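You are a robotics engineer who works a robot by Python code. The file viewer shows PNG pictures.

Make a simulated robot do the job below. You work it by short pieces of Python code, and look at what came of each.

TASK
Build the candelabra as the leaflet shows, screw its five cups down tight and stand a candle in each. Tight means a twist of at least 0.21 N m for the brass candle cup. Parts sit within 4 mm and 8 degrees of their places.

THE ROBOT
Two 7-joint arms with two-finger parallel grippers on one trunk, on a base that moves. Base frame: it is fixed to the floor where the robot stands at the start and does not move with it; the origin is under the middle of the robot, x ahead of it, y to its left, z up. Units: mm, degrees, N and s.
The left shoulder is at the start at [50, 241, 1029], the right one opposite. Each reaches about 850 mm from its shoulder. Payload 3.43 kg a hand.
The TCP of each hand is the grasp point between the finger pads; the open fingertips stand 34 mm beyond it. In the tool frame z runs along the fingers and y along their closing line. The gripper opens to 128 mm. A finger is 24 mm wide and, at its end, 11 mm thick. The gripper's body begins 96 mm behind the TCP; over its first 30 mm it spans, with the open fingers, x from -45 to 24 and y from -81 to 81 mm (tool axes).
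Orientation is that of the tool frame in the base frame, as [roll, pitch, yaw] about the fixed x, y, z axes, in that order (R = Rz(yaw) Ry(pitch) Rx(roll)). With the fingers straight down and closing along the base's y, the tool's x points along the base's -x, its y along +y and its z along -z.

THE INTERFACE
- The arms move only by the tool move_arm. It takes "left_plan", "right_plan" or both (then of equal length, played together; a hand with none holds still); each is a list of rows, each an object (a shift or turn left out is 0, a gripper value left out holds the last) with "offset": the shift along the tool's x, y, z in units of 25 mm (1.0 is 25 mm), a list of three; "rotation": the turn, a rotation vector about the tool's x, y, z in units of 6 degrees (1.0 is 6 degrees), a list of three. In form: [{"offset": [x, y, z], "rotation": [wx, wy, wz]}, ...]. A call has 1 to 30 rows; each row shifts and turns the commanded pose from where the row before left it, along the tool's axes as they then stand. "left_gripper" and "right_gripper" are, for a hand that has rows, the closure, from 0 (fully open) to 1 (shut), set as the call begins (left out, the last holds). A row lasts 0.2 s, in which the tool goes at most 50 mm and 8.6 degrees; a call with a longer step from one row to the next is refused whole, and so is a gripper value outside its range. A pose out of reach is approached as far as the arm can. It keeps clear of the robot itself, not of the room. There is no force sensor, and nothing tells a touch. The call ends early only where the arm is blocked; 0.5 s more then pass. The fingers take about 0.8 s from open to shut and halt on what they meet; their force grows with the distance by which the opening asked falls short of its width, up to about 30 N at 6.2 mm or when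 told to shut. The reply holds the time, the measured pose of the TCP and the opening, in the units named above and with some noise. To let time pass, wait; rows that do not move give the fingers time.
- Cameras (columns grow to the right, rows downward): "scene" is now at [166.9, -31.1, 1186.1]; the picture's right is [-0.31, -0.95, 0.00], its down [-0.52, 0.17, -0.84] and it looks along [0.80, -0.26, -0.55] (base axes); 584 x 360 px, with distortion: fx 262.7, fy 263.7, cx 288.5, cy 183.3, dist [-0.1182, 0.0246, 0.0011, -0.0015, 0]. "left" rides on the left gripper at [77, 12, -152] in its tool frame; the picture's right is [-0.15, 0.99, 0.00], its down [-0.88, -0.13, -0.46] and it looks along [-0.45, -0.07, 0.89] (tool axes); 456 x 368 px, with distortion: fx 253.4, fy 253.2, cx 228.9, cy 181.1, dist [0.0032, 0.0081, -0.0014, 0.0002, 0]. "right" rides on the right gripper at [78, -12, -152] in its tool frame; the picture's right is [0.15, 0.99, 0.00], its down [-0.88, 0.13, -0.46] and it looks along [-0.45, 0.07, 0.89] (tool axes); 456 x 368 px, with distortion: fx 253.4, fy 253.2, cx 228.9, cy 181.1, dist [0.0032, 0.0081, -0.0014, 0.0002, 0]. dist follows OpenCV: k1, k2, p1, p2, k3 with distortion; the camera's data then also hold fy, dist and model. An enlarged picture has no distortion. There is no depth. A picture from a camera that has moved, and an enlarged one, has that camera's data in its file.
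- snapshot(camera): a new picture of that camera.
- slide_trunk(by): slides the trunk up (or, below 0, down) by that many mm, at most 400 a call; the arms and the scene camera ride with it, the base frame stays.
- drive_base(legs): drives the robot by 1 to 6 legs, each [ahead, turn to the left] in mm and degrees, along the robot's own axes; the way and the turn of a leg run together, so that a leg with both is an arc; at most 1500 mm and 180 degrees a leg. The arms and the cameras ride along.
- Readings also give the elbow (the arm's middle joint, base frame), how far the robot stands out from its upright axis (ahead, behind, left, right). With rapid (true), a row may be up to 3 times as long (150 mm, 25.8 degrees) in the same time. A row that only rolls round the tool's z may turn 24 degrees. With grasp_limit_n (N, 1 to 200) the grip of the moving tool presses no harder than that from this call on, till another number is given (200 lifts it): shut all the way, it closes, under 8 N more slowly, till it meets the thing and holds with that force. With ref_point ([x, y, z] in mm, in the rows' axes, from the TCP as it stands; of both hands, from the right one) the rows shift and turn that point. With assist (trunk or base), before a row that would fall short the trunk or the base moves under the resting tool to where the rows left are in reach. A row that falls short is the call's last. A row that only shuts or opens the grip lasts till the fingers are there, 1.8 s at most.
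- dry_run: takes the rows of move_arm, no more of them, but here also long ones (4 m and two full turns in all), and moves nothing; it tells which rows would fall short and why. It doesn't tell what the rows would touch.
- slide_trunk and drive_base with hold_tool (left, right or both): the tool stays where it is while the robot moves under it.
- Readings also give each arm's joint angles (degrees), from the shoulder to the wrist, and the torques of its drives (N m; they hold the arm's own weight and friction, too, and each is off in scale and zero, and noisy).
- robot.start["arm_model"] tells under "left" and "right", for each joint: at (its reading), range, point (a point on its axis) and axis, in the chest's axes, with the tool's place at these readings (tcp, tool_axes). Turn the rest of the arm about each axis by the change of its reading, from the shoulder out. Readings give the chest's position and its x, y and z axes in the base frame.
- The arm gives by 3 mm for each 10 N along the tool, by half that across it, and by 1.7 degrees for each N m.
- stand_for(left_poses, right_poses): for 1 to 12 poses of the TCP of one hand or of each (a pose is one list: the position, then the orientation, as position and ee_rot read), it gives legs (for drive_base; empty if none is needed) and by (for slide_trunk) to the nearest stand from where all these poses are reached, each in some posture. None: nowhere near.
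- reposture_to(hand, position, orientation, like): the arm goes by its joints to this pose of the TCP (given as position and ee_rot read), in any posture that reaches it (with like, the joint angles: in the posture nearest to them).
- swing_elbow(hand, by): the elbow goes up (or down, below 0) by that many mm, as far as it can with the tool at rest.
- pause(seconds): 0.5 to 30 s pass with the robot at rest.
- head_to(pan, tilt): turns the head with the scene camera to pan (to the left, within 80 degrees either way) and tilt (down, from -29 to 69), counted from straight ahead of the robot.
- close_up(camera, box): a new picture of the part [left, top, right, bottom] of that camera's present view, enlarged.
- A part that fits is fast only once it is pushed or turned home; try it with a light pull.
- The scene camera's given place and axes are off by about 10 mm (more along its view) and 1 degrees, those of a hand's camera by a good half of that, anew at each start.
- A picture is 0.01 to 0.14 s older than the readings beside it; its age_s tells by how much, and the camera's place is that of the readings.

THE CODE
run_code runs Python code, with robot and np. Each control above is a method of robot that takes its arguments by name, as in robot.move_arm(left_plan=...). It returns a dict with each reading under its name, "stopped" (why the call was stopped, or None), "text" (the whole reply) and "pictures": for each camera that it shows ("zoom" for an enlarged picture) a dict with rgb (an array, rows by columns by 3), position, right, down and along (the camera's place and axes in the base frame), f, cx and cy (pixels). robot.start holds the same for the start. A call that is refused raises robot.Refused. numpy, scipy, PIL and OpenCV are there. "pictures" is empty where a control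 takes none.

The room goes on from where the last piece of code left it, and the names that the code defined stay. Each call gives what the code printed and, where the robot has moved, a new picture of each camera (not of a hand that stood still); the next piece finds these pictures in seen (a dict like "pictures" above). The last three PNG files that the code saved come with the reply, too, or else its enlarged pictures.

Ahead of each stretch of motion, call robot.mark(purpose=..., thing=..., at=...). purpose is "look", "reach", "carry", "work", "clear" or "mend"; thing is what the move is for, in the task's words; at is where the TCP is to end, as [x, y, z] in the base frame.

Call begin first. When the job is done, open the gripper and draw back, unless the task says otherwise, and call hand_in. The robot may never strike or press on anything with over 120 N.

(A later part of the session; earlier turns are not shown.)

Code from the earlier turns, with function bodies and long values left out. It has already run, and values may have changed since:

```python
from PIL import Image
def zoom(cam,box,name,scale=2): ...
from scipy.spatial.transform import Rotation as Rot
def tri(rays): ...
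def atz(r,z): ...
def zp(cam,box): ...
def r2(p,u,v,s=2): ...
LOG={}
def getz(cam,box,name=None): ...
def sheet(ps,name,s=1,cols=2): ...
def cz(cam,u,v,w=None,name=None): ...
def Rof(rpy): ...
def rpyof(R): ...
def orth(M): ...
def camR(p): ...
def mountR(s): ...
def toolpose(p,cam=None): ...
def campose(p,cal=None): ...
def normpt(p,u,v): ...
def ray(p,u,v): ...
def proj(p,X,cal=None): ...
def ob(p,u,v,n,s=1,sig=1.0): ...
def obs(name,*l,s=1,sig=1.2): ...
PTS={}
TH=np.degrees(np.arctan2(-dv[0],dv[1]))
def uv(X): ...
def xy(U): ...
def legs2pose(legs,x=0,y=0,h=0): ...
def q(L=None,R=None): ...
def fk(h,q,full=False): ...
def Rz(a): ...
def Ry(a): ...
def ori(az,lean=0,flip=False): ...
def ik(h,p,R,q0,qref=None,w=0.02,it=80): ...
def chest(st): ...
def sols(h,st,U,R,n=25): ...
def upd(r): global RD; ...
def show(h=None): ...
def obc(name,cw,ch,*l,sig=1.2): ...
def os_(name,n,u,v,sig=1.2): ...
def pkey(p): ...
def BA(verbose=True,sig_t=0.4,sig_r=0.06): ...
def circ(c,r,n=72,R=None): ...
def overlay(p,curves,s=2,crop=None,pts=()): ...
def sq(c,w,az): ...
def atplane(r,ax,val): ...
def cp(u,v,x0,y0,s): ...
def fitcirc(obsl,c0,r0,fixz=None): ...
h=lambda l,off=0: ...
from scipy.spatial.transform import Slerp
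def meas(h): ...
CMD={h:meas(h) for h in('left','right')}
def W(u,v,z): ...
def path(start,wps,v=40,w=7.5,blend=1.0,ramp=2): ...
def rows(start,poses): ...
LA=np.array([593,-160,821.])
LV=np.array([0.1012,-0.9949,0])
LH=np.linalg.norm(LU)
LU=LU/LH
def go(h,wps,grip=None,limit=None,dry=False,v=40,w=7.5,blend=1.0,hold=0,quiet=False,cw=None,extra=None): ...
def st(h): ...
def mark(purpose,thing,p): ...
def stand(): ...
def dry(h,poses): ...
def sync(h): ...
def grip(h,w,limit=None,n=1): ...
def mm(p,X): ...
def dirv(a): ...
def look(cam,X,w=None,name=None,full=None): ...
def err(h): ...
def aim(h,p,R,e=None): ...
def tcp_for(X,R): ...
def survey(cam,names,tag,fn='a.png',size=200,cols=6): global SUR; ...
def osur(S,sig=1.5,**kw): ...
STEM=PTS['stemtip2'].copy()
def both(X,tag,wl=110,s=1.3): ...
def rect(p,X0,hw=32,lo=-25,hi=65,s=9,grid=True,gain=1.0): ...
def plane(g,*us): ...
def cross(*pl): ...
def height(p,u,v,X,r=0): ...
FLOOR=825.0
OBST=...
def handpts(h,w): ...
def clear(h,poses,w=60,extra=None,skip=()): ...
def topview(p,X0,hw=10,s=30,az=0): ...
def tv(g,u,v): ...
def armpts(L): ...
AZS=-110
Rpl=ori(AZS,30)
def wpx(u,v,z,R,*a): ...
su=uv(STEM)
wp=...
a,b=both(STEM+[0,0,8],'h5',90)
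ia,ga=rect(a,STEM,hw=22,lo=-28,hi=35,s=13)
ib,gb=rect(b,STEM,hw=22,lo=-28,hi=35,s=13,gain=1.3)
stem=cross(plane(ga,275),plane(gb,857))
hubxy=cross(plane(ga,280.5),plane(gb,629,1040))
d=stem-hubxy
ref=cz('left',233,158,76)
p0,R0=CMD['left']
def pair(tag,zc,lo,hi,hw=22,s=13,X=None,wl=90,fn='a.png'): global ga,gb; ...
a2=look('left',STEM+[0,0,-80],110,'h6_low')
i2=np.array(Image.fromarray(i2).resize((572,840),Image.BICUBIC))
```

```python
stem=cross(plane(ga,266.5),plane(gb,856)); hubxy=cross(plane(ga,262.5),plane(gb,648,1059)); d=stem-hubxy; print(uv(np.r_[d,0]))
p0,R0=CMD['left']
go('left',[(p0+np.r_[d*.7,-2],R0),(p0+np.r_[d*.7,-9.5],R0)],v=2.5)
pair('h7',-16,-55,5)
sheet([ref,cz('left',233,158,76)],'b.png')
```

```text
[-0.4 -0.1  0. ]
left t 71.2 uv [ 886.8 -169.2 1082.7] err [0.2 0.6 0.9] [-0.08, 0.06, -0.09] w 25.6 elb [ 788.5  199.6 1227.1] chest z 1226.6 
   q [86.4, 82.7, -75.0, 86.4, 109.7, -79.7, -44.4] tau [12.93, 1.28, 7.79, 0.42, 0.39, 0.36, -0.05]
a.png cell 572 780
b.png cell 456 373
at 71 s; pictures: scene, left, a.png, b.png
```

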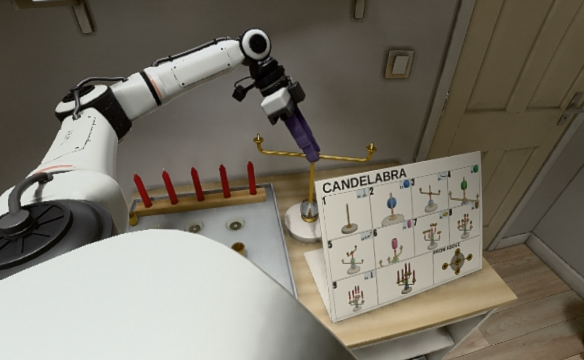

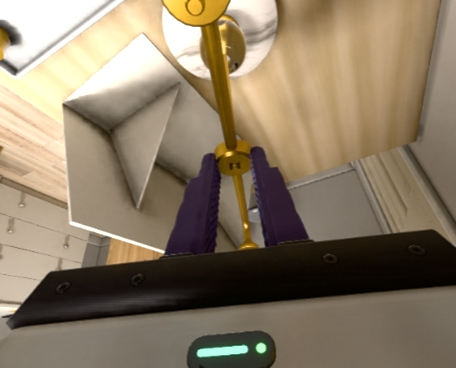

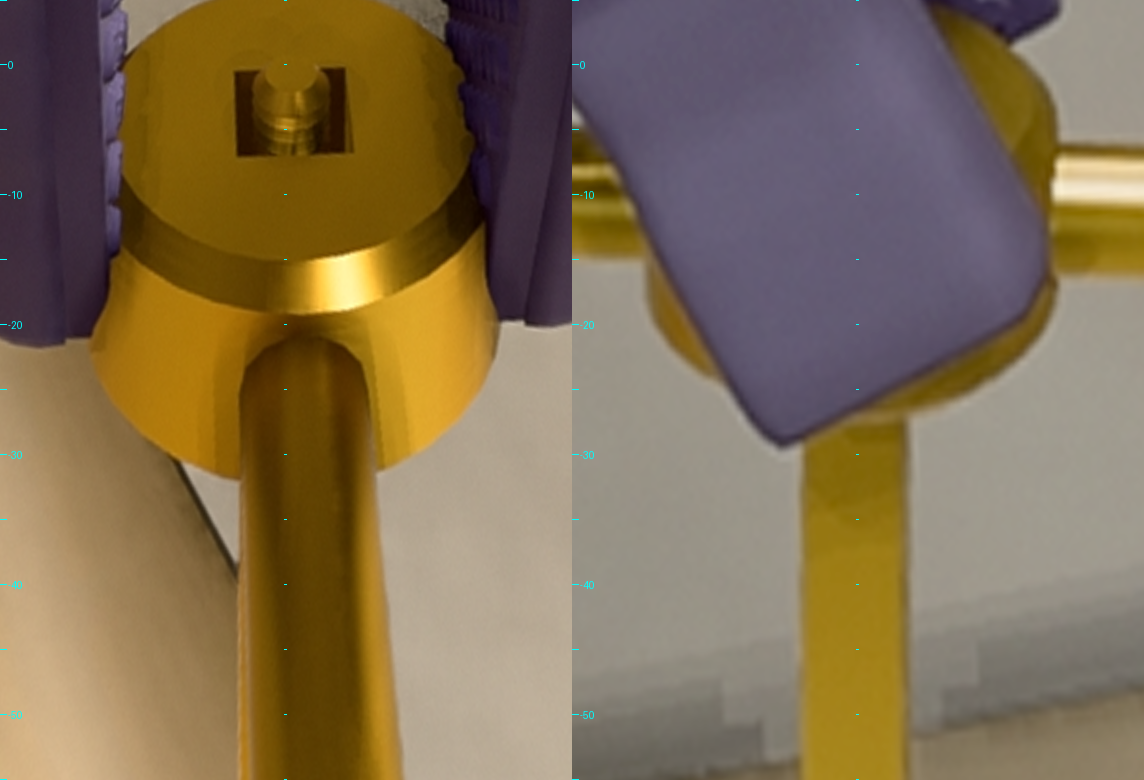

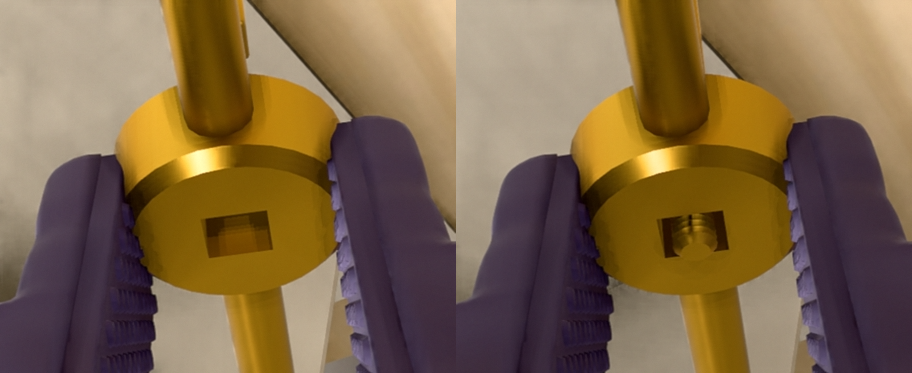

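```python
print('blue top',height(LOG['l9_hub'],0,0,STEM) if False else '')
p0,R0=CMD['left']; e=W(*dirv(AZS+90),0)*0.0
go('left',[(p0-[0,0,20],R0,7),(p0-[0,0,131],R0)],v=13)
X=np.r_[STEM[:2],907]
pair('h8',8,-25,35,hw=30,s=9.5,X=X,wl=120)
sheet([ref,cz('left',233,158,76)],'b.png')
```

```text
blue top 
left t 74.4 uv [ 887.1 -169.7  951.6] err [0.5 0.1 0.8] [0.11, -0.19, -0.04] w 25.6 elb [ 788.1  201.9 1207.3] chest z 1226.6 
   q [71.1, 82.3, -81.2, 85.9, 112.0, -59.9, -53.0] tau [14.6, 3.01, 8.49, 0.92, 0.83, 0.78, -0.02]
a.png cell 570 570
b.png cell 456 373
at 74 s; pictures: scene, left, a.png, b.png
```

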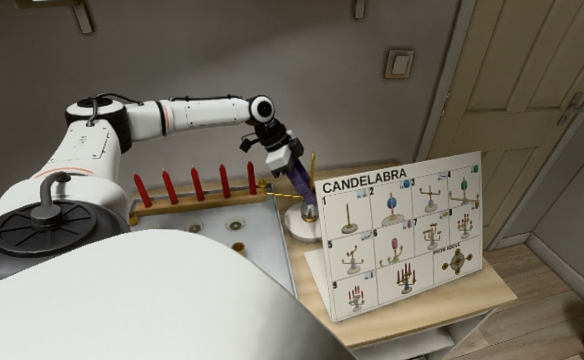

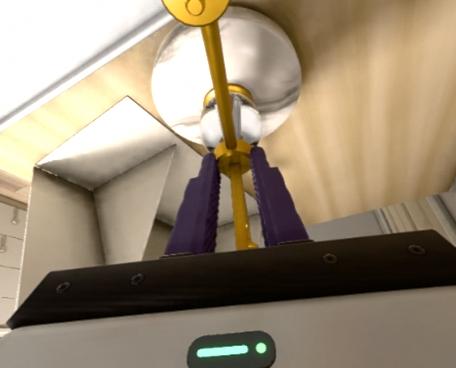

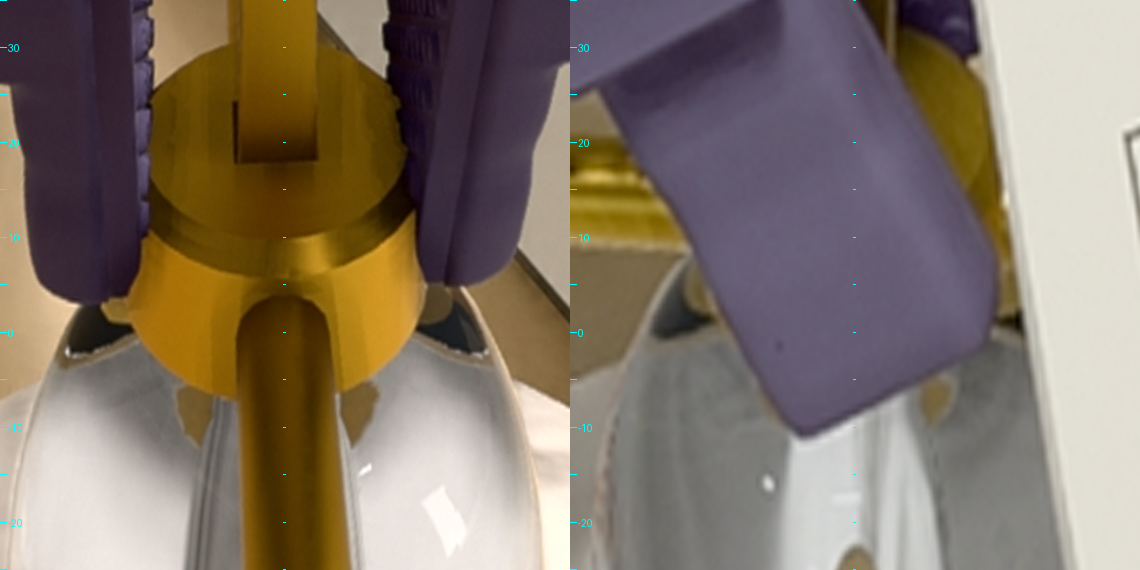

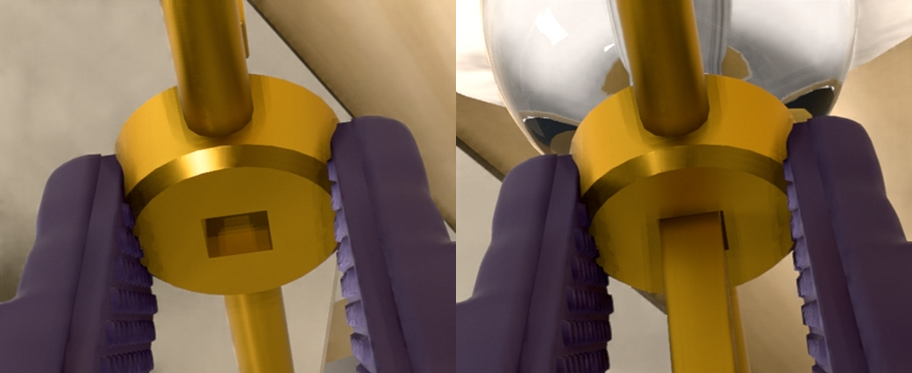

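```python
p0,R0=CMD['left']
go('left',[(p0-[0,0,5.3],R0)],v=3)
mark('clear','long arm',p0+W(25,60,55))
grip('left',50)
sheet([ref,cz('left',233,158,76)],'b.png')
p0,R0=CMD['left']
G=W(773,320.5,847)
for az,lean,fl in [(-60,15,0),(-30,15,0),(0,15,0),(30,15,0),(0,0,0),(-60,0,0),(-110,0,0),(90,30,1),(60,25,1),(120,25,1)]:
    Rg=ori(az,lean,fl); pg=G-Rg[:,2]*22
    wp=[(p0-R0[:,2]*50+W(8,22,0),R0),(W(850,50,1020),Slerp([0,1],Rot.from_matrix([R0,Rg]))(.5).as_matrix()),(pg-Rg[:,2]*60,Rg),(pg,Rg)]
    print(az,lean,fl,dry('left',path(CMD['left'],wp)[1::2]+[wp[-1]])[:170])
```

```text
left t 75.5 uv [ 886.6 -169.4  947.3] err [-0.   0.5  1.8] [0.08, -0.06, 0.01] w 25.6 elb [ 787.6  200.1 1208.3] chest z 1226.7 
   q [70.6, 82.1, -81.3, 85.5, 112.3, -59.4, -53.5] tau [10.71, 1.99, 6.08, 0.16, 0.29, 0.64, -0.06]
left t 76.4 uv [ 885.3 -170.4  945.6] err [-1.3 -0.6  0.1] [0.08, -0.06, 0.01] w 49.4 elb [ 788.8  198.6 1205.1] chest z 1226.6 
   q [70.5, 82.1, -81.4, 85.5, 112.4, -59.1, -53.6] tau [12.06, 2.46, 7.12, 0.43, 0.68, 0.57, -0.07]
b.png cell 456 373
-60 15 0 every row is in reach
-30 15 0 every row is in reach
0 15 0 every row is in reach
30 15 0 every row is in reach
0 0 0 every row is in reach
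-60 0 0 every row is in reach
-110 0 0 every row is in reach
90 30 1 every row is in reach
60 25 1 every row is in reach
120 25 1 every row is in reach
at 76 s; pictures: scene, left, b.png
```

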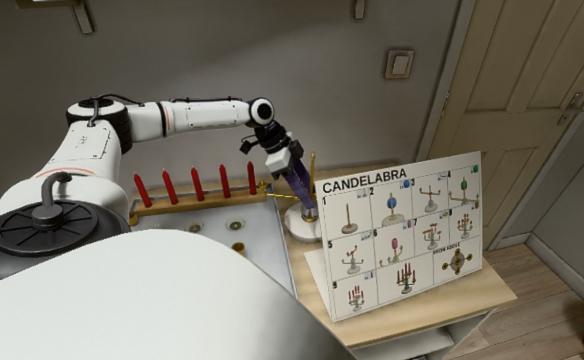

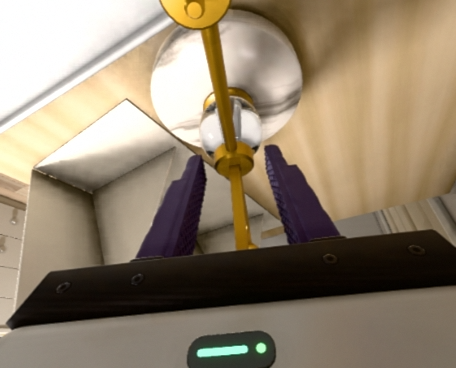

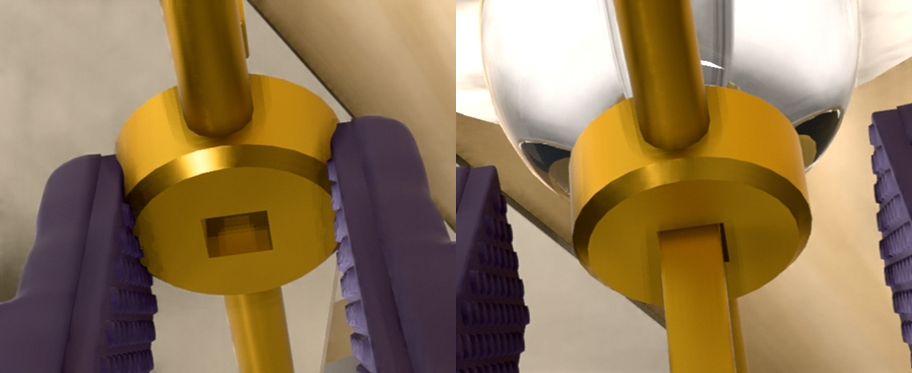

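```python
su=uv(STEM)
def setarm(name,L,az,zhub):
    for k,x in enumerate(np.arange(-L+10,L-5,12)): OBST['%s%d'%(name,k)]=(*(su[:2]+x*dirv(az)),6,zhub-2,zhub-14)
    for k,s in enumerate((1,-1)): OBST['%send%d'%(name,k)]=(*(su[:2]+s*L*dirv(az)),12,zhub+40,zhub-14)
setarm('L',129.7,AZS,923)
G=np.r_[PTS['greenT'][:2],FLOOR+22.5]; print(uv(PTS['greenT']))
Rg=ori(-95,22); pg=G-Rg[:,2]*21; ppre=pg-Rg[:,2]*48
p0,R0=CMD['left']
wp=[(p0-R0[:,2]*50+[0,0,5],R0,22),(W(860,30,1020),ori(-105,27)),(W(785,300,975),ori(-97,23)),(ppre,Rg,18)]
go('left',wp,dry=True,cw=68); print(clear('left',[(pg,Rg)],68))
mark('reach','green bead',pg)
go('left',wp,grip=68,v=38)
S1=survey('left',['greenT','Shub','Snear','Sfar'],'l11','a.png',size=300)
p=look('left',G,110,'l11_green'); sheet([overlay(p,[circ(G,24.5),circ(PTS['greenT'],6.5)],2)],'b.png',1,1)
```

```text
[773.3 320.  868. ]
21 rows {'blue': (10, 0.0), 'Lend1': (11, 5.0), 'green': (16, 20.0), 'stem': (18, 0.0), 'L9': (28, 0.5), 'L10': (28, 0.0), 'L11': (28, 0.0), 'L8': (30, 1.0), 'L12': (30, 0.0), 'L7': (34, 0.0)}
every row is in reach
{'floor': (8, 0.0), 'green': (9, 0.0)}
left t 81.5 uv [776.3 346.  913.2] err [0.8 0.2 1.7] [-0.22, -0.31, -0.14] w 67.5 elb [ 555.7  398.2 1322.2] chest z 1226.8 
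   q [64.7, 144.9, -118.0, 93.2, 141.4, -55.5, -116.5] tau [-8.68, 3.51, 4.13, -1.18, 0.35, 0.04, 0.0]
a.png cell 300 300
b.png cell 912 746
at 82 s; pictures: scene, left, a.png, b.png
```

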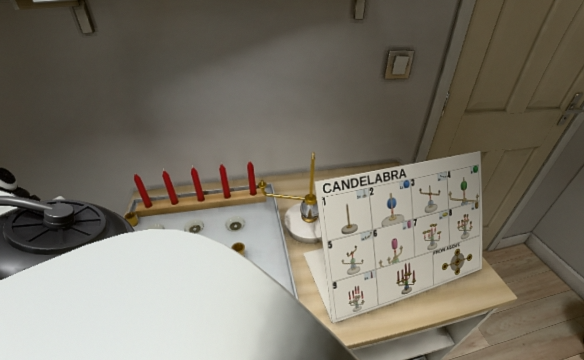

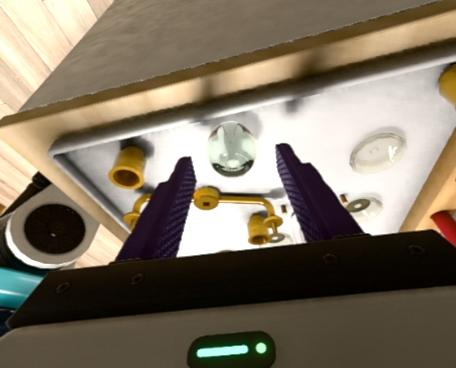

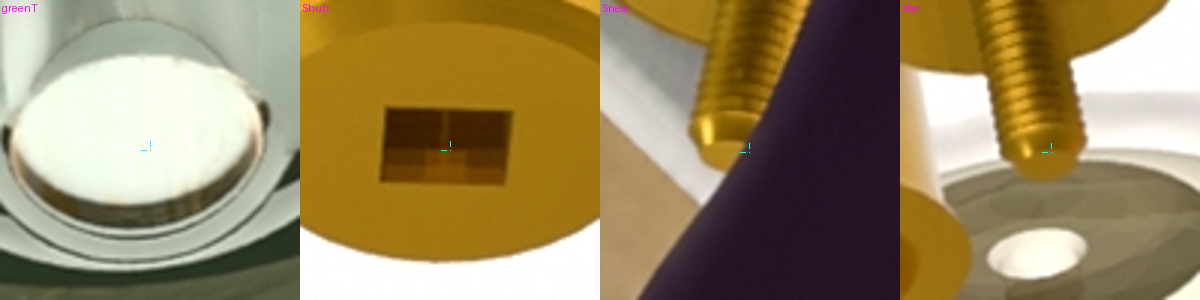

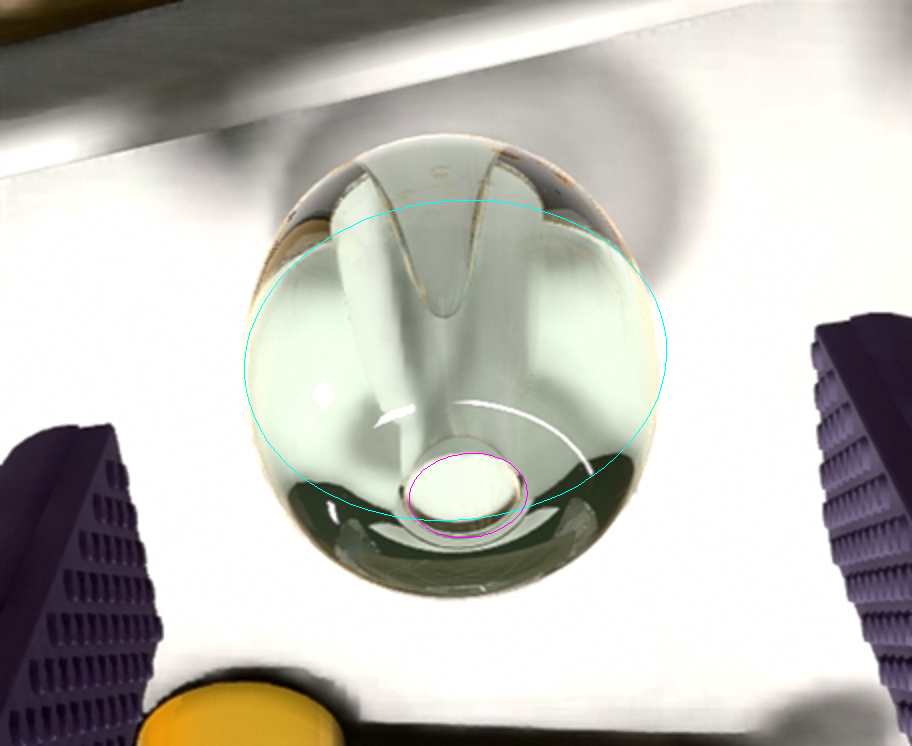

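```python
osur(S1,Shub=(447,146),Sfar=(1045,163),Snear=(727,155)); osur(S1,sig=3,greenT=(135,145))
G=G+W(-0.4,0,0); pg=G-Rg[:,2]*21
go('left',[(pg,Rg)],v=17)
pa=cz('left',233,168,100)
grip('left',0,limit=10)
pb=cz('left',233,168,100); ref=pb
t,R=sync('left'); HELD=(R.T@(G-t),R.T); HELD[0][1]=0; print(HELD[0])
del OBST['green']
Rpl=ori(-110,22); su=uv(STEM)
p0,R0=CMD['left']
wp=[(p0+[0,0,60],R0,28),wpx(835,60,1075,ori(-103,22)),wpx(su[0],su[1]+10,1098,Rpl),wpx(su[0],su[1],1062+22.5+5,Rpl,7)]
go('left',wp,dry=True)
sheet([pa,pb],'a.png')
```

```text
left t 82.9 uv [775.4 329.  865. ] err [ 1.8  1.1 -2. ] [-0.22, -0.31, -0.14] w 67.5 elb [ 569.9  402.8 1293.9] chest z 1226.8 
   q [69.8, 141.2, -124.2, 93.3, 138.7, -49.4, -115.0] tau [-8.62, 2.66, 4.31, -0.78, 0.42, 0.04, -0.03]
left t 85.1 uv [773.7 329.8 866.4] err [ 0.1  1.9 -0.6] [-0.16, -0.14, -0.32] w 45.6 elb [ 570.3  400.7 1301.2] chest z 1227.0 
   q [68.8, 140.7, -124.4, 93.4, 140.2, -48.9, -115.9] tau [-7.95, 3.35, 4.38, -0.81, 0.5, -0.03, -0.03]
[-1.8  0.  21.3]
20 rows {'shelf': (9, 16.5), 'floor': (15, 0.0), 'stem': (21, 19.0)}
every row is in reach
a.png cell 456 373
at 85 s; pictures: scene, left, a.png
```

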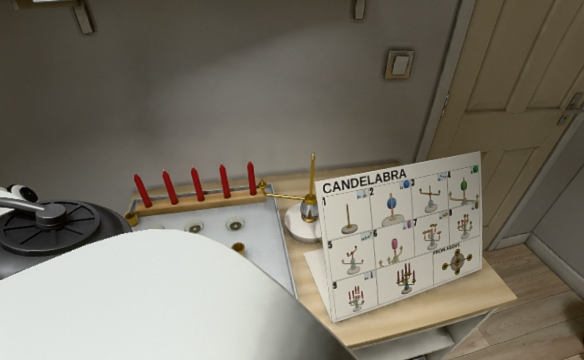

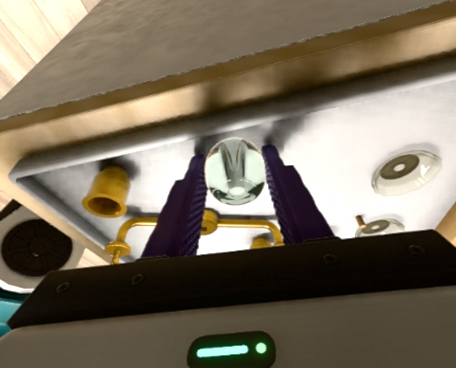

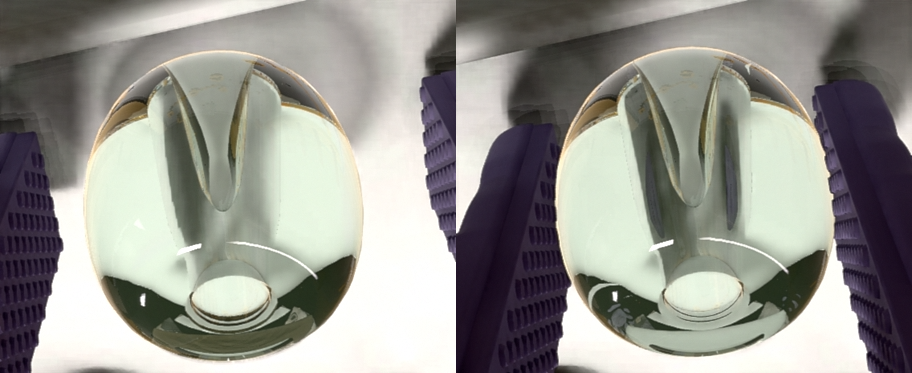

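```python
mark('look','wall shelf above the candelabra',meas('left')[0])
upd(robot.head_to(pan=48,tilt=27))
ps2=look('scene',W(915,-380,1385),160,'s12_shelf'); ps3=look('scene',W(915,380,1385),160,'s12_shelfL'); sheet([ps2,ps3],'a.png',1.5)
```

```text
a.png cell 876 538
at 86 s; pictures: scene, a.png
```

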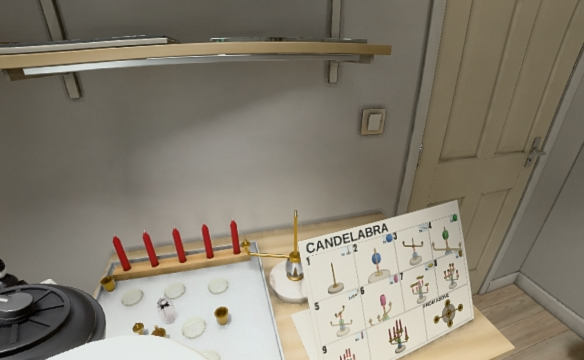

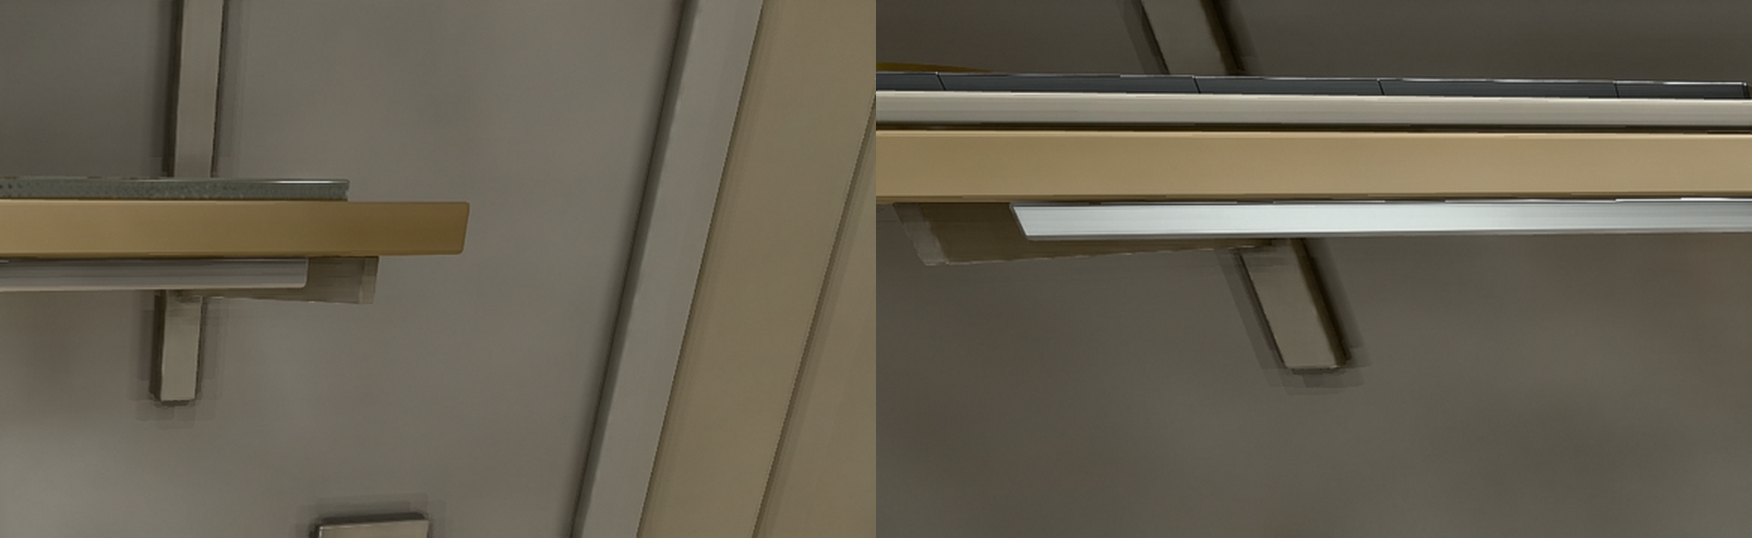

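```python
ps=LOG['s1_shelf']; print(uv(campose(ps)[0]),uv(campose(ps2)[0]))
for n,a,b in [('corner top',(971,39),(469,203)),('corner low',(953,119),(463,254)),('lamp low',(729,169),(305,288)),('lamp top',(736,124),(308,260)),('bracket front low',(804,199),(373,304)),('rail bottom',(457,364),(178,401))]:
    X,e=tri([r2(ps,*a),r2(ps2,*b,1.5)]); print(n,uv(X),e)
pL=LOG['s1_shelfL']
X,e=tri([r2(pL,88,77,1.5),r2(ps3,1010-876,205,1.5)]); print('lamp left top',uv(X),e)
```

```text
[ 413.1   28.2 1378.2] [ 379.8  -36.3 1397. ]
corner top [ 892.2 -387.  1418.8] [0.0, 0.0]
corner low [ 893.3 -388.7 1399.7] [0.1, 0.1]
lamp low [ 895.9 -316.7 1387.3] [0.1, 0.1]
lamp top [ 898.4 -318.  1398.1] [0.3, 0.3]
bracket front low [ 927.6 -369.3 1379.8] [0.2, 0.2]
rail bottom [1138.7 -368.4 1319.2] [0.1, 0.1]
lamp left top [ 899.8  281.9 1398.4] [0.0, 0.0]
at 86 s; pictures: none, as the robot has not moved
```

```python
def _clear0(h,poses,w=60,extra=None):
    P=handpts(h,w); 
    if extra is not None: P=np.r_[P,extra]
    best={'leaflet':(1e9,0),'shelf':(1e9,0),'floor':(1e9,0),'wall':(1e9,0)}
    for k,(p,R) in enumerate(poses):
        X=(p+P@R.T)@Rz(TH); D=X-LA
        q=LA+np.clip(D@LV,0,425)[:,None]*LV+np.clip(D@LU,0,LH)[:,None]*LU
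        a,b=893-X[:,0],1387-X[:,2]
        d={'leaflet':np.linalg.norm(X-q,axis=1).min()-5,'shelf':np.where((a>0)&(b>0),np.hypot(a,b),np.maximum(a,b)).min(),'floor':X[:,2].min()-825,'wall':1138-X[:,0].max()}
        for n in d:
            if d[n]<best[n][0]: best[n]=(round(float(d[n])),k)
    return best
wp=[(p0+[0,0,60],R0,28),wpx(835,60,1065,ori(-103,22)),wpx(su[0],su[1]+32,1091,Rpl),wpx(su[0],su[1],1089,Rpl,12)]
go('left',wp,dry=True)
mark('carry','green bead',wpx(su[0],su[1],946,Rpl)[0])
go('left',wp,v=36)
pair('h9',22,-25,55,hw=30,s=9.5,wl=120)
t,R=sync('left'); wc=t-R[:,2]*236
pw=look('scene',wc,110,'s13_wrist'); iw,gw=rect(pw,wc,hw=80,lo=-60,hi=80,s=5,gain=1.2); sheet([iw],'b.png',1,1); print('wrist',uv(wc))
```

```text
20 rows {'floor': (13, 0.0), 'shelf': (14, 16.0), 'stem': (20, 17.0)}
every row is in reach
left t 91.0 uv [ 885.7 -170.3 1107. ] err [-0.   1.4 -1.1] [-0.19, -0.09, 0.18] w 45.6 elb [ 768.4  175.8 1340.1] chest z 1216.3 
   q [-23.2, 116.1, 18.2, 83.5, 131.1, -70.9, -49.2] tau [15.36, 7.78, 6.98, -1.9, 0.51, 0.61, 0.0]
a.png cell 570 760
b.png cell 800 700
wrist [ 915.4  -86.2 1326.7]
at 91 s; pictures: scene, left, a.png, b.png
```

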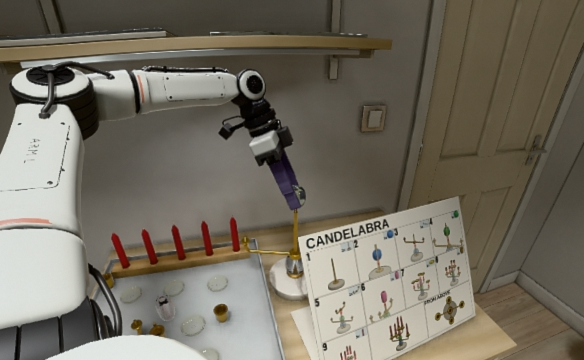

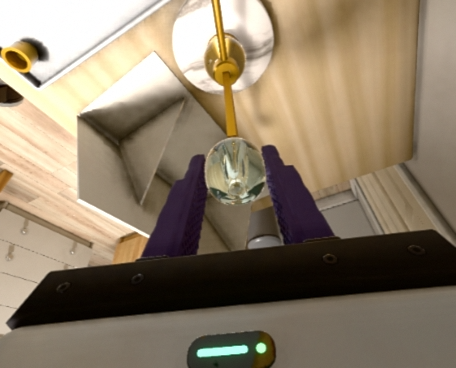

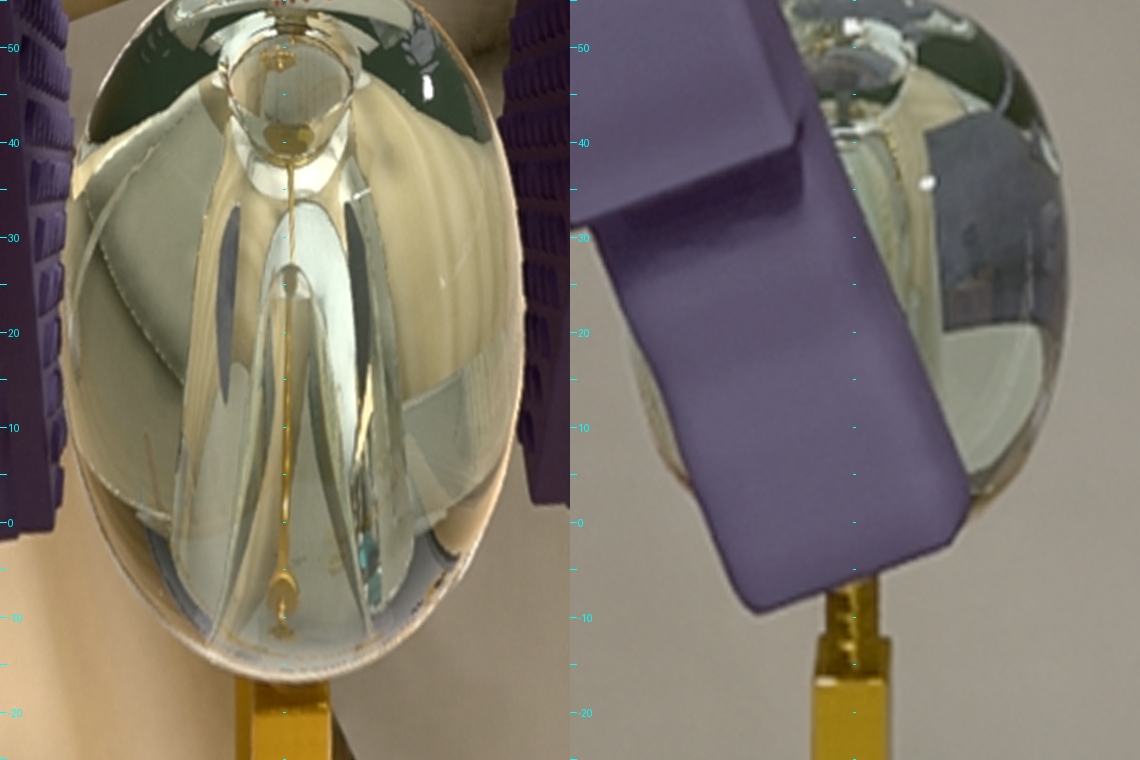

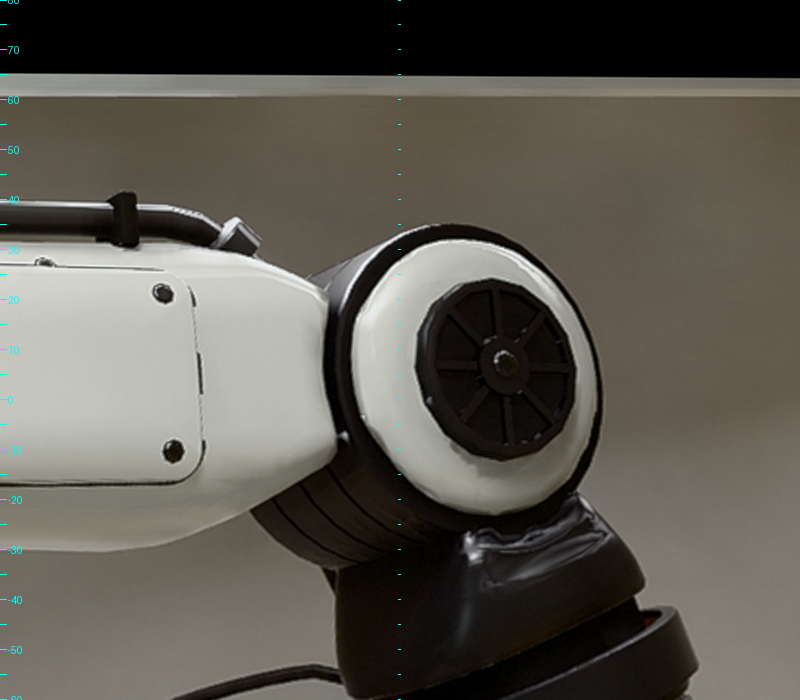

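```python
stem=cross(plane(ga,292),plane(gb,851.5)); bead=cross(plane(ga,294.5),plane(gb,841.5)); d=stem-bead; print(uv(np.r_[stem,0]),uv(np.r_[d,0]))
p0,R0=CMD['left']
go('left',[(p0+np.r_[d*.9,-2],R0),(p0+np.r_[d*.9,-13],R0)],v=5)
pair('h10',8,-45,35,hw=30,s=9.5,wl=120)
```

```text
[ 881.8 -180.3    0. ] [-0.2 -1.   0. ]
left t 92.4 uv [ 886.5 -173.3 1094.4] err [ 1.  -0.6 -0.7] [-0.19, -0.09, 0.18] w 45.6 elb [ 769.9  173.5 1337. ] chest z 1216.3 
   q [-24.9, 115.7, 18.3, 84.0, 130.7, -69.1, -49.5] tau [14.72, 7.74, 6.97, -1.87, 0.54, 0.62, 0.01]
a.png cell 570 760
at 92 s; pictures: scene, left, a.png
```

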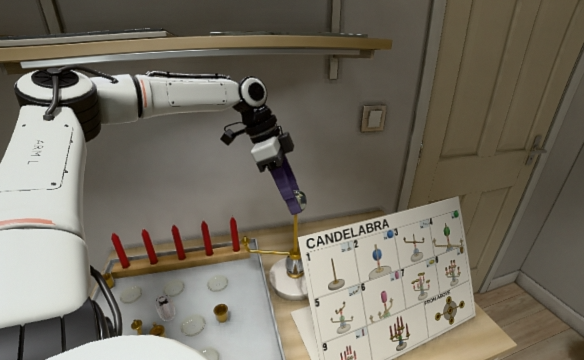

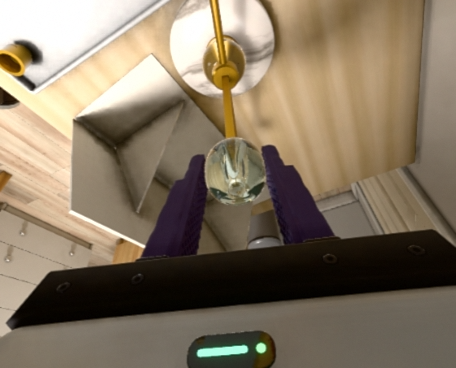

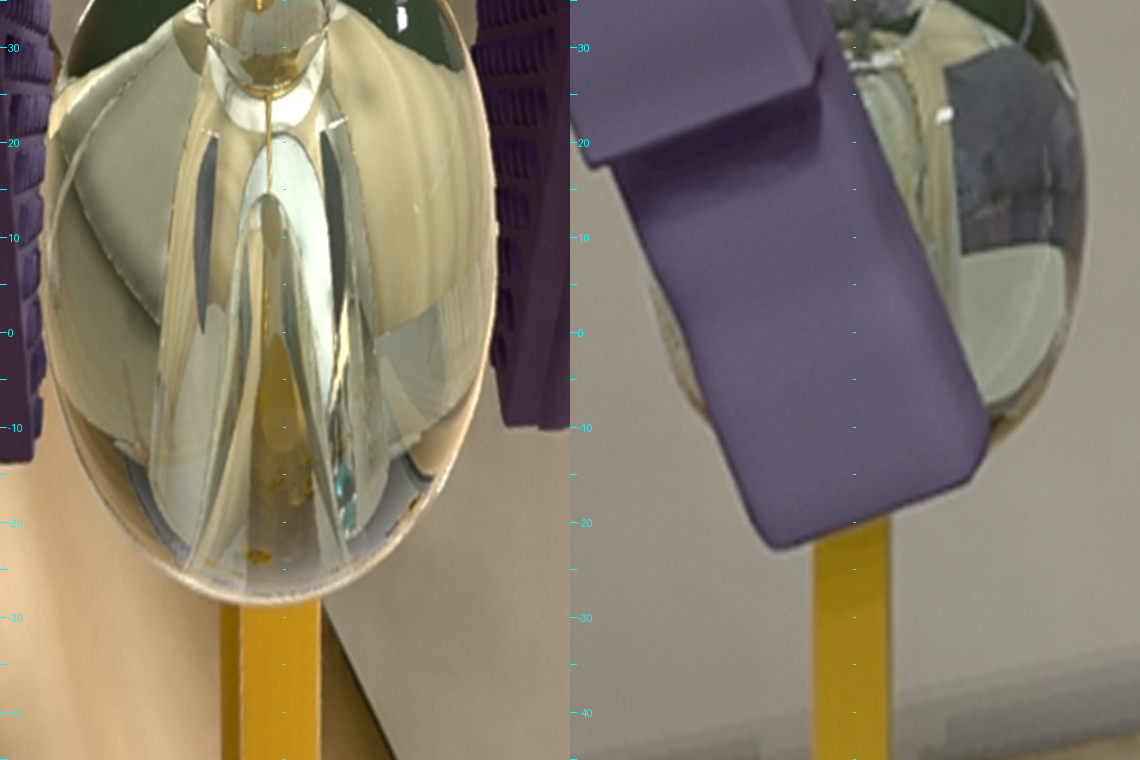

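```python
stem=cross(plane(ga,281.5),plane(gb,851.5)); bead=cross(plane(ga,271),plane(gb,860.5)); d=stem-bead; print(uv(np.r_[d,0]))
p0,R0=CMD['left']
go('left',[(p0+np.r_[d*.8,-2.5],R0),(p0+np.r_[d*.8,-12],R0)],v=3.5)
pair('h11',-4,-55,25,hw=30,s=9.5,wl=120)
sheet([ref,cz('left',233,168,100)],'b.png')
```

```text
[-0.7  1.2  0. ]
left t 93.8 uv [ 884.8 -171.5 1082.8] err [-0.2  0.2 -0.3] [-0.24, -0.17, 0.22] w 45.6 elb [ 772.3  173.9 1332.5] chest z 1216.3 
   q [-25.2, 114.7, 17.7, 85.1, 129.7, -67.7, -49.3] tau [15.23, 7.72, 7.03, -1.86, 0.57, 0.55, 0.0]
a.png cell 570 760
b.png cell 456 373
at 94 s; pictures: scene, left, a.png, b.png
```

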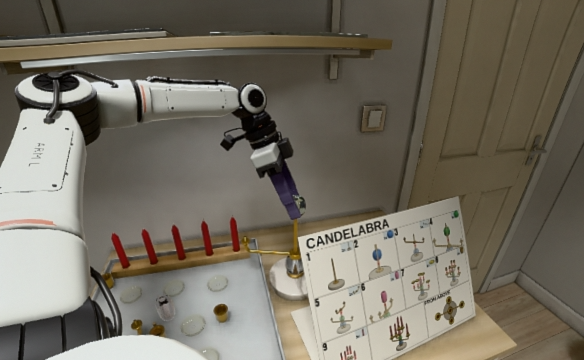

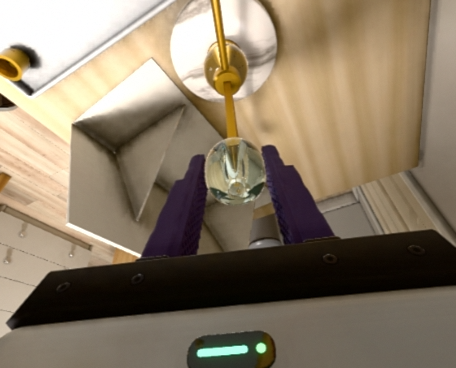

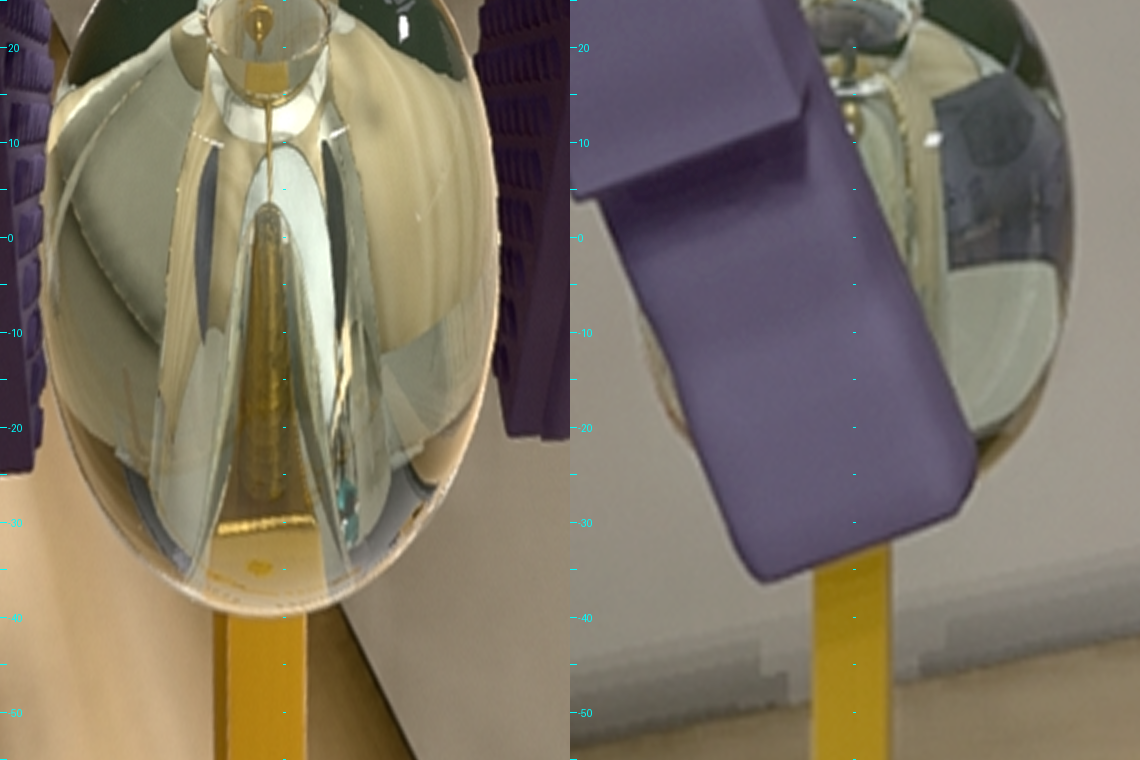

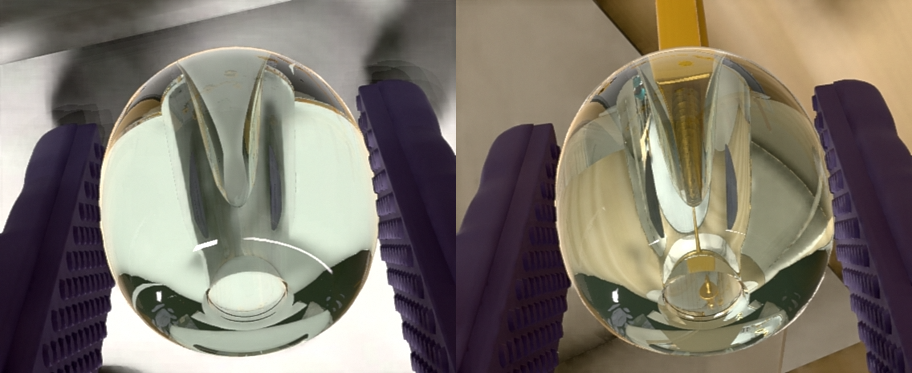

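```python
p0,R0=CMD['left']; zc=(p0+R0@HELD[0])[2]; print(zc)
go('left',[(p0-[0,0,zc-954],R0),(p0-[0,0,zc-946.2],R0,4)],v=16)
n1=cz('left',233,168,100)
mark('clear','green bead',p0+W(20,60,-60))
grip('left',68)
sheet([ref,n1,cz('left',233,168,100)],'a.png',1,3)
OBST['green']=(*su[:2],24.5,969)
azS=float(np.degrees(np.arctan2(*uv(PTS['Sfar']-PTS['Snear'])[1::-1]))); BA(['Shub','Sfar','Snear','pinkT','cupM']); print(azS)
```

```text
1064.0
left t 96.3 uv [ 885.1 -174.   966.9] err [ 0.1 -2.3  1.6] [-0.16, -0.23, 0.02] w 45.6 elb [ 786.4  162.3 1296.1] chest z 1216.3 
   q [-41.6, 111.9, 19.0, 86.9, 128.0, -52.3, -53.3] tau [13.18, 5.67, 5.65, -1.64, 0.26, 0.08, -0.05]
left t 97.1 uv [ 885.8 -170.9  964.9] err [ 0.8  0.8 -0.4] [-0.16, -0.23, 0.02] w 68.3 elb [ 787.4  159.1 1292.1] chest z 1216.2 
   q [-41.9, 111.9, 19.0, 86.9, 128.0, -52.0, -53.4] tau [14.36, 6.64, 6.4, -1.45, 0.45, 0.36, -0.04]
a.png cell 456 373
scene [-7.58, 3.35, -10.37, 0.37, 0.25, 0.6] sd [0.75, 0.91, 0.52, 0.09, 0.08, 0.05]
left [-3.67, 1.49, -10.01, 0.45, -0.33, -0.05] sd [0.36, 0.5, 0.63, 0.08, 0.08, 0.06]
right [2.58, 1.09, -3.05, 0.1, -0.03, -0.34] sd [0.38, 0.55, 0.74, 0.1, 0.09, 0.08]
finger [-0.7  1.  -0.1] cost 49.5 388 stands [0.66, -0.69, 0.03, -0.23, -0.35, 0.06, -0.0, 0.0, -0.0]
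  res Lfar left [-0.3  1.3]
  res Shub right [-0.4  0.7]
  res stembase left [-0.8 -0.7]
  res stembase scene [-0.4  0.8]
  res Lfar scene [ 0.4 -1. ]
  res cupM scene [0.5 0.9]
  res stembase right [ 0.2 -1.1]
  res pinkT scene [0.6 0.8]
  res cupR scene [0.  1.3]
  res panF left [0.  1.4]
  res finger scene [0.8 0.1]
  res finger scene [-0.6  0.7]
  res finger right [-0.   1.4]
Sfar [798.6 206.8 880.7] [0.5 0.5 0.7]
Shub [721.5 235.7 841. ] [0.5 0.5 0.7]
Snear [644.4 264.1 880.9] [0.5 0.5 0.6]
cupM [775.3 160.5 862. ] [0.6 0.5 1. ]
pinkT [840.5 151.7 886.6] [1.  0.6 1.6]
-20.407688088629943
at 97 s; pictures: scene, left, a.png
```

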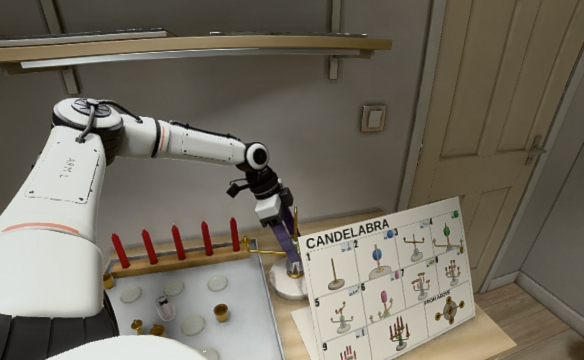

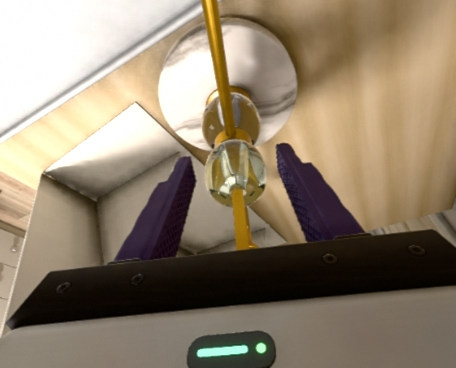

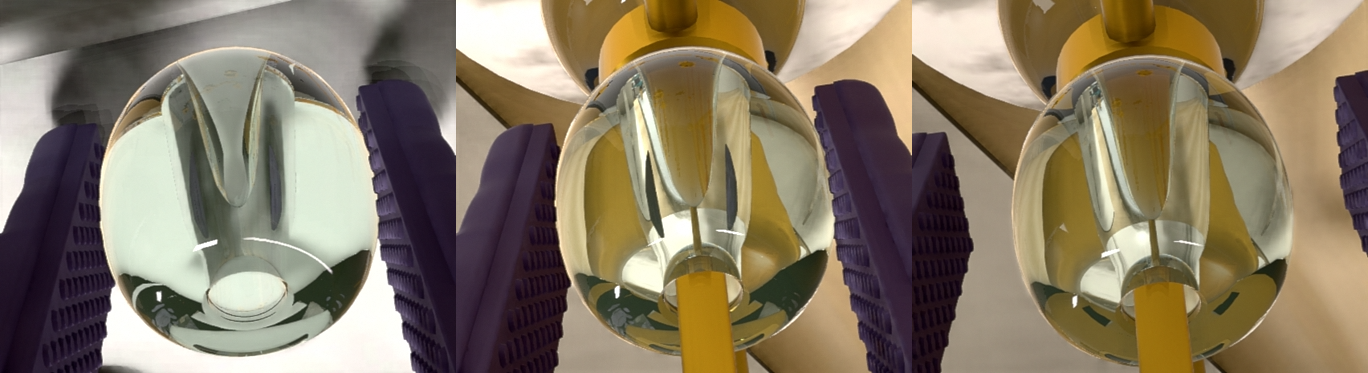

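```python
Rg=ori(azS-25,0); pg=np.r_[PTS['Shub'][:2],FLOOR+3+34]; ppre=pg+[0,0,42]
p0,R0=CMD['left']
wp=[(p0-R0[:,2]*55+W(5,14,8),R0,22),(W(840,0,1040),ori(-85,12)),(W(730,225,975),Rg),(ppre,Rg,18)]
go('left',wp,dry=True,cw=62); print(clear('left',[(pg,Rg)],56))
mark('reach','short arm',pg)
go('left',wp,grip=60,v=38)
S1=survey('left',['Shub','Snear','Sfar','cupM','pinkT'],'l14','a.png',size=250)
```

```text
20 rows {'green': (6, 1.5), 'stem': (16, 0.0), 'blue': (26, 0.0), 'L9': (27, 0.0), 'L10': (29, 0.0), 'L8': (30, 0.0), 'L11': (31, 0.0), 'L12': (34, 0.0), 'Lend1': (34, 5.5)}
every row is in reach
{'floor': (3, 0.0)}
left t 101.9 uv [722.9 235.4 902.9] err [ 1.4 -0.3 -1.1] [0.05, -0.09, -0.18] w 59.9 elb [ 468.2  378.8 1063. ] chest z 1219.9 
   q [-58.5, 16.5, 74.3, 133.8, 63.9, -106.5, -12.8] tau [-6.87, 2.3, 4.79, 3.22, 0.1, 0.2, -0.06]
a.png cell 250 250
at 102 s; pictures: scene, left, a.png
```

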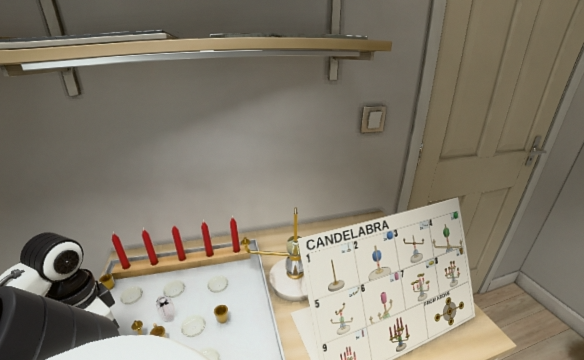

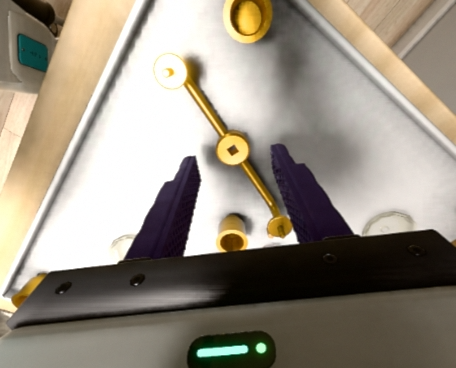

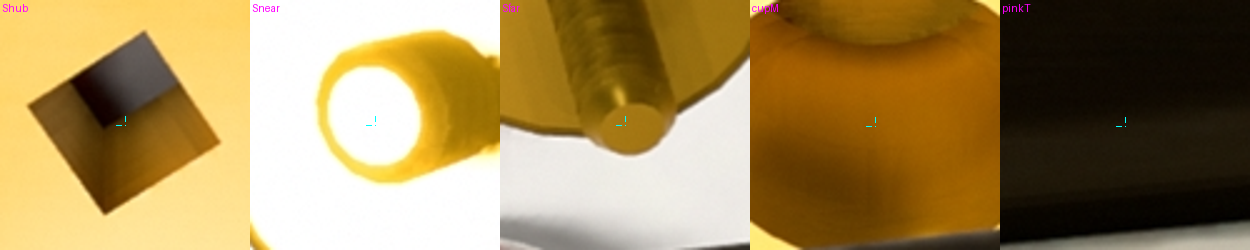

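```python
osur(S1,Shub=(124,123),Sfar=(631,128)); osur(S1,sig=2.5,Snear=(373,116))
go('left',[(pg+W(-0.7,0,0.5),Rg)],v=14)
grip('left',0,limit=25)
pb=look('left',PTS['Shub'],76,'l15_hub'); ref=cz('left',233,165,100); X=PTS['Shub']
i3,g3=topview(pb,X,hw=20,s=15,az=azS); sheet([i3,ref],'a.png')
```

```text
left t 103.3 uv [721.5 235.2 862.2] err [ 0.6 -0.4 -0.3] [0.05, -0.09, -0.18] w 59.9 elb [ 456.8  373.4 1053.7] chest z 1219.9 
   q [-57.4, 14.0, 67.1, 130.8, 57.3, -100.6, -15.3] tau [-5.58, 2.63, 4.21, 3.53, -0.06, 0.21, -0.01]
left t 105.0 uv [721.5 235.2 862.1] err [ 0.6 -0.4 -0.4] [0.05, -0.09, -0.08] w 27.1 elb [ 456.8  373.4 1053.7] chest z 1219.9 
   q [-57.4, 14.0, 67.1, 130.9, 57.2, -100.6, -15.2] tau [-6.18, 2.24, 4.38, 3.83, 0.42, 0.25, -0.06]
a.png cell 600 600
at 105 s; pictures: scene, left, a.png
```

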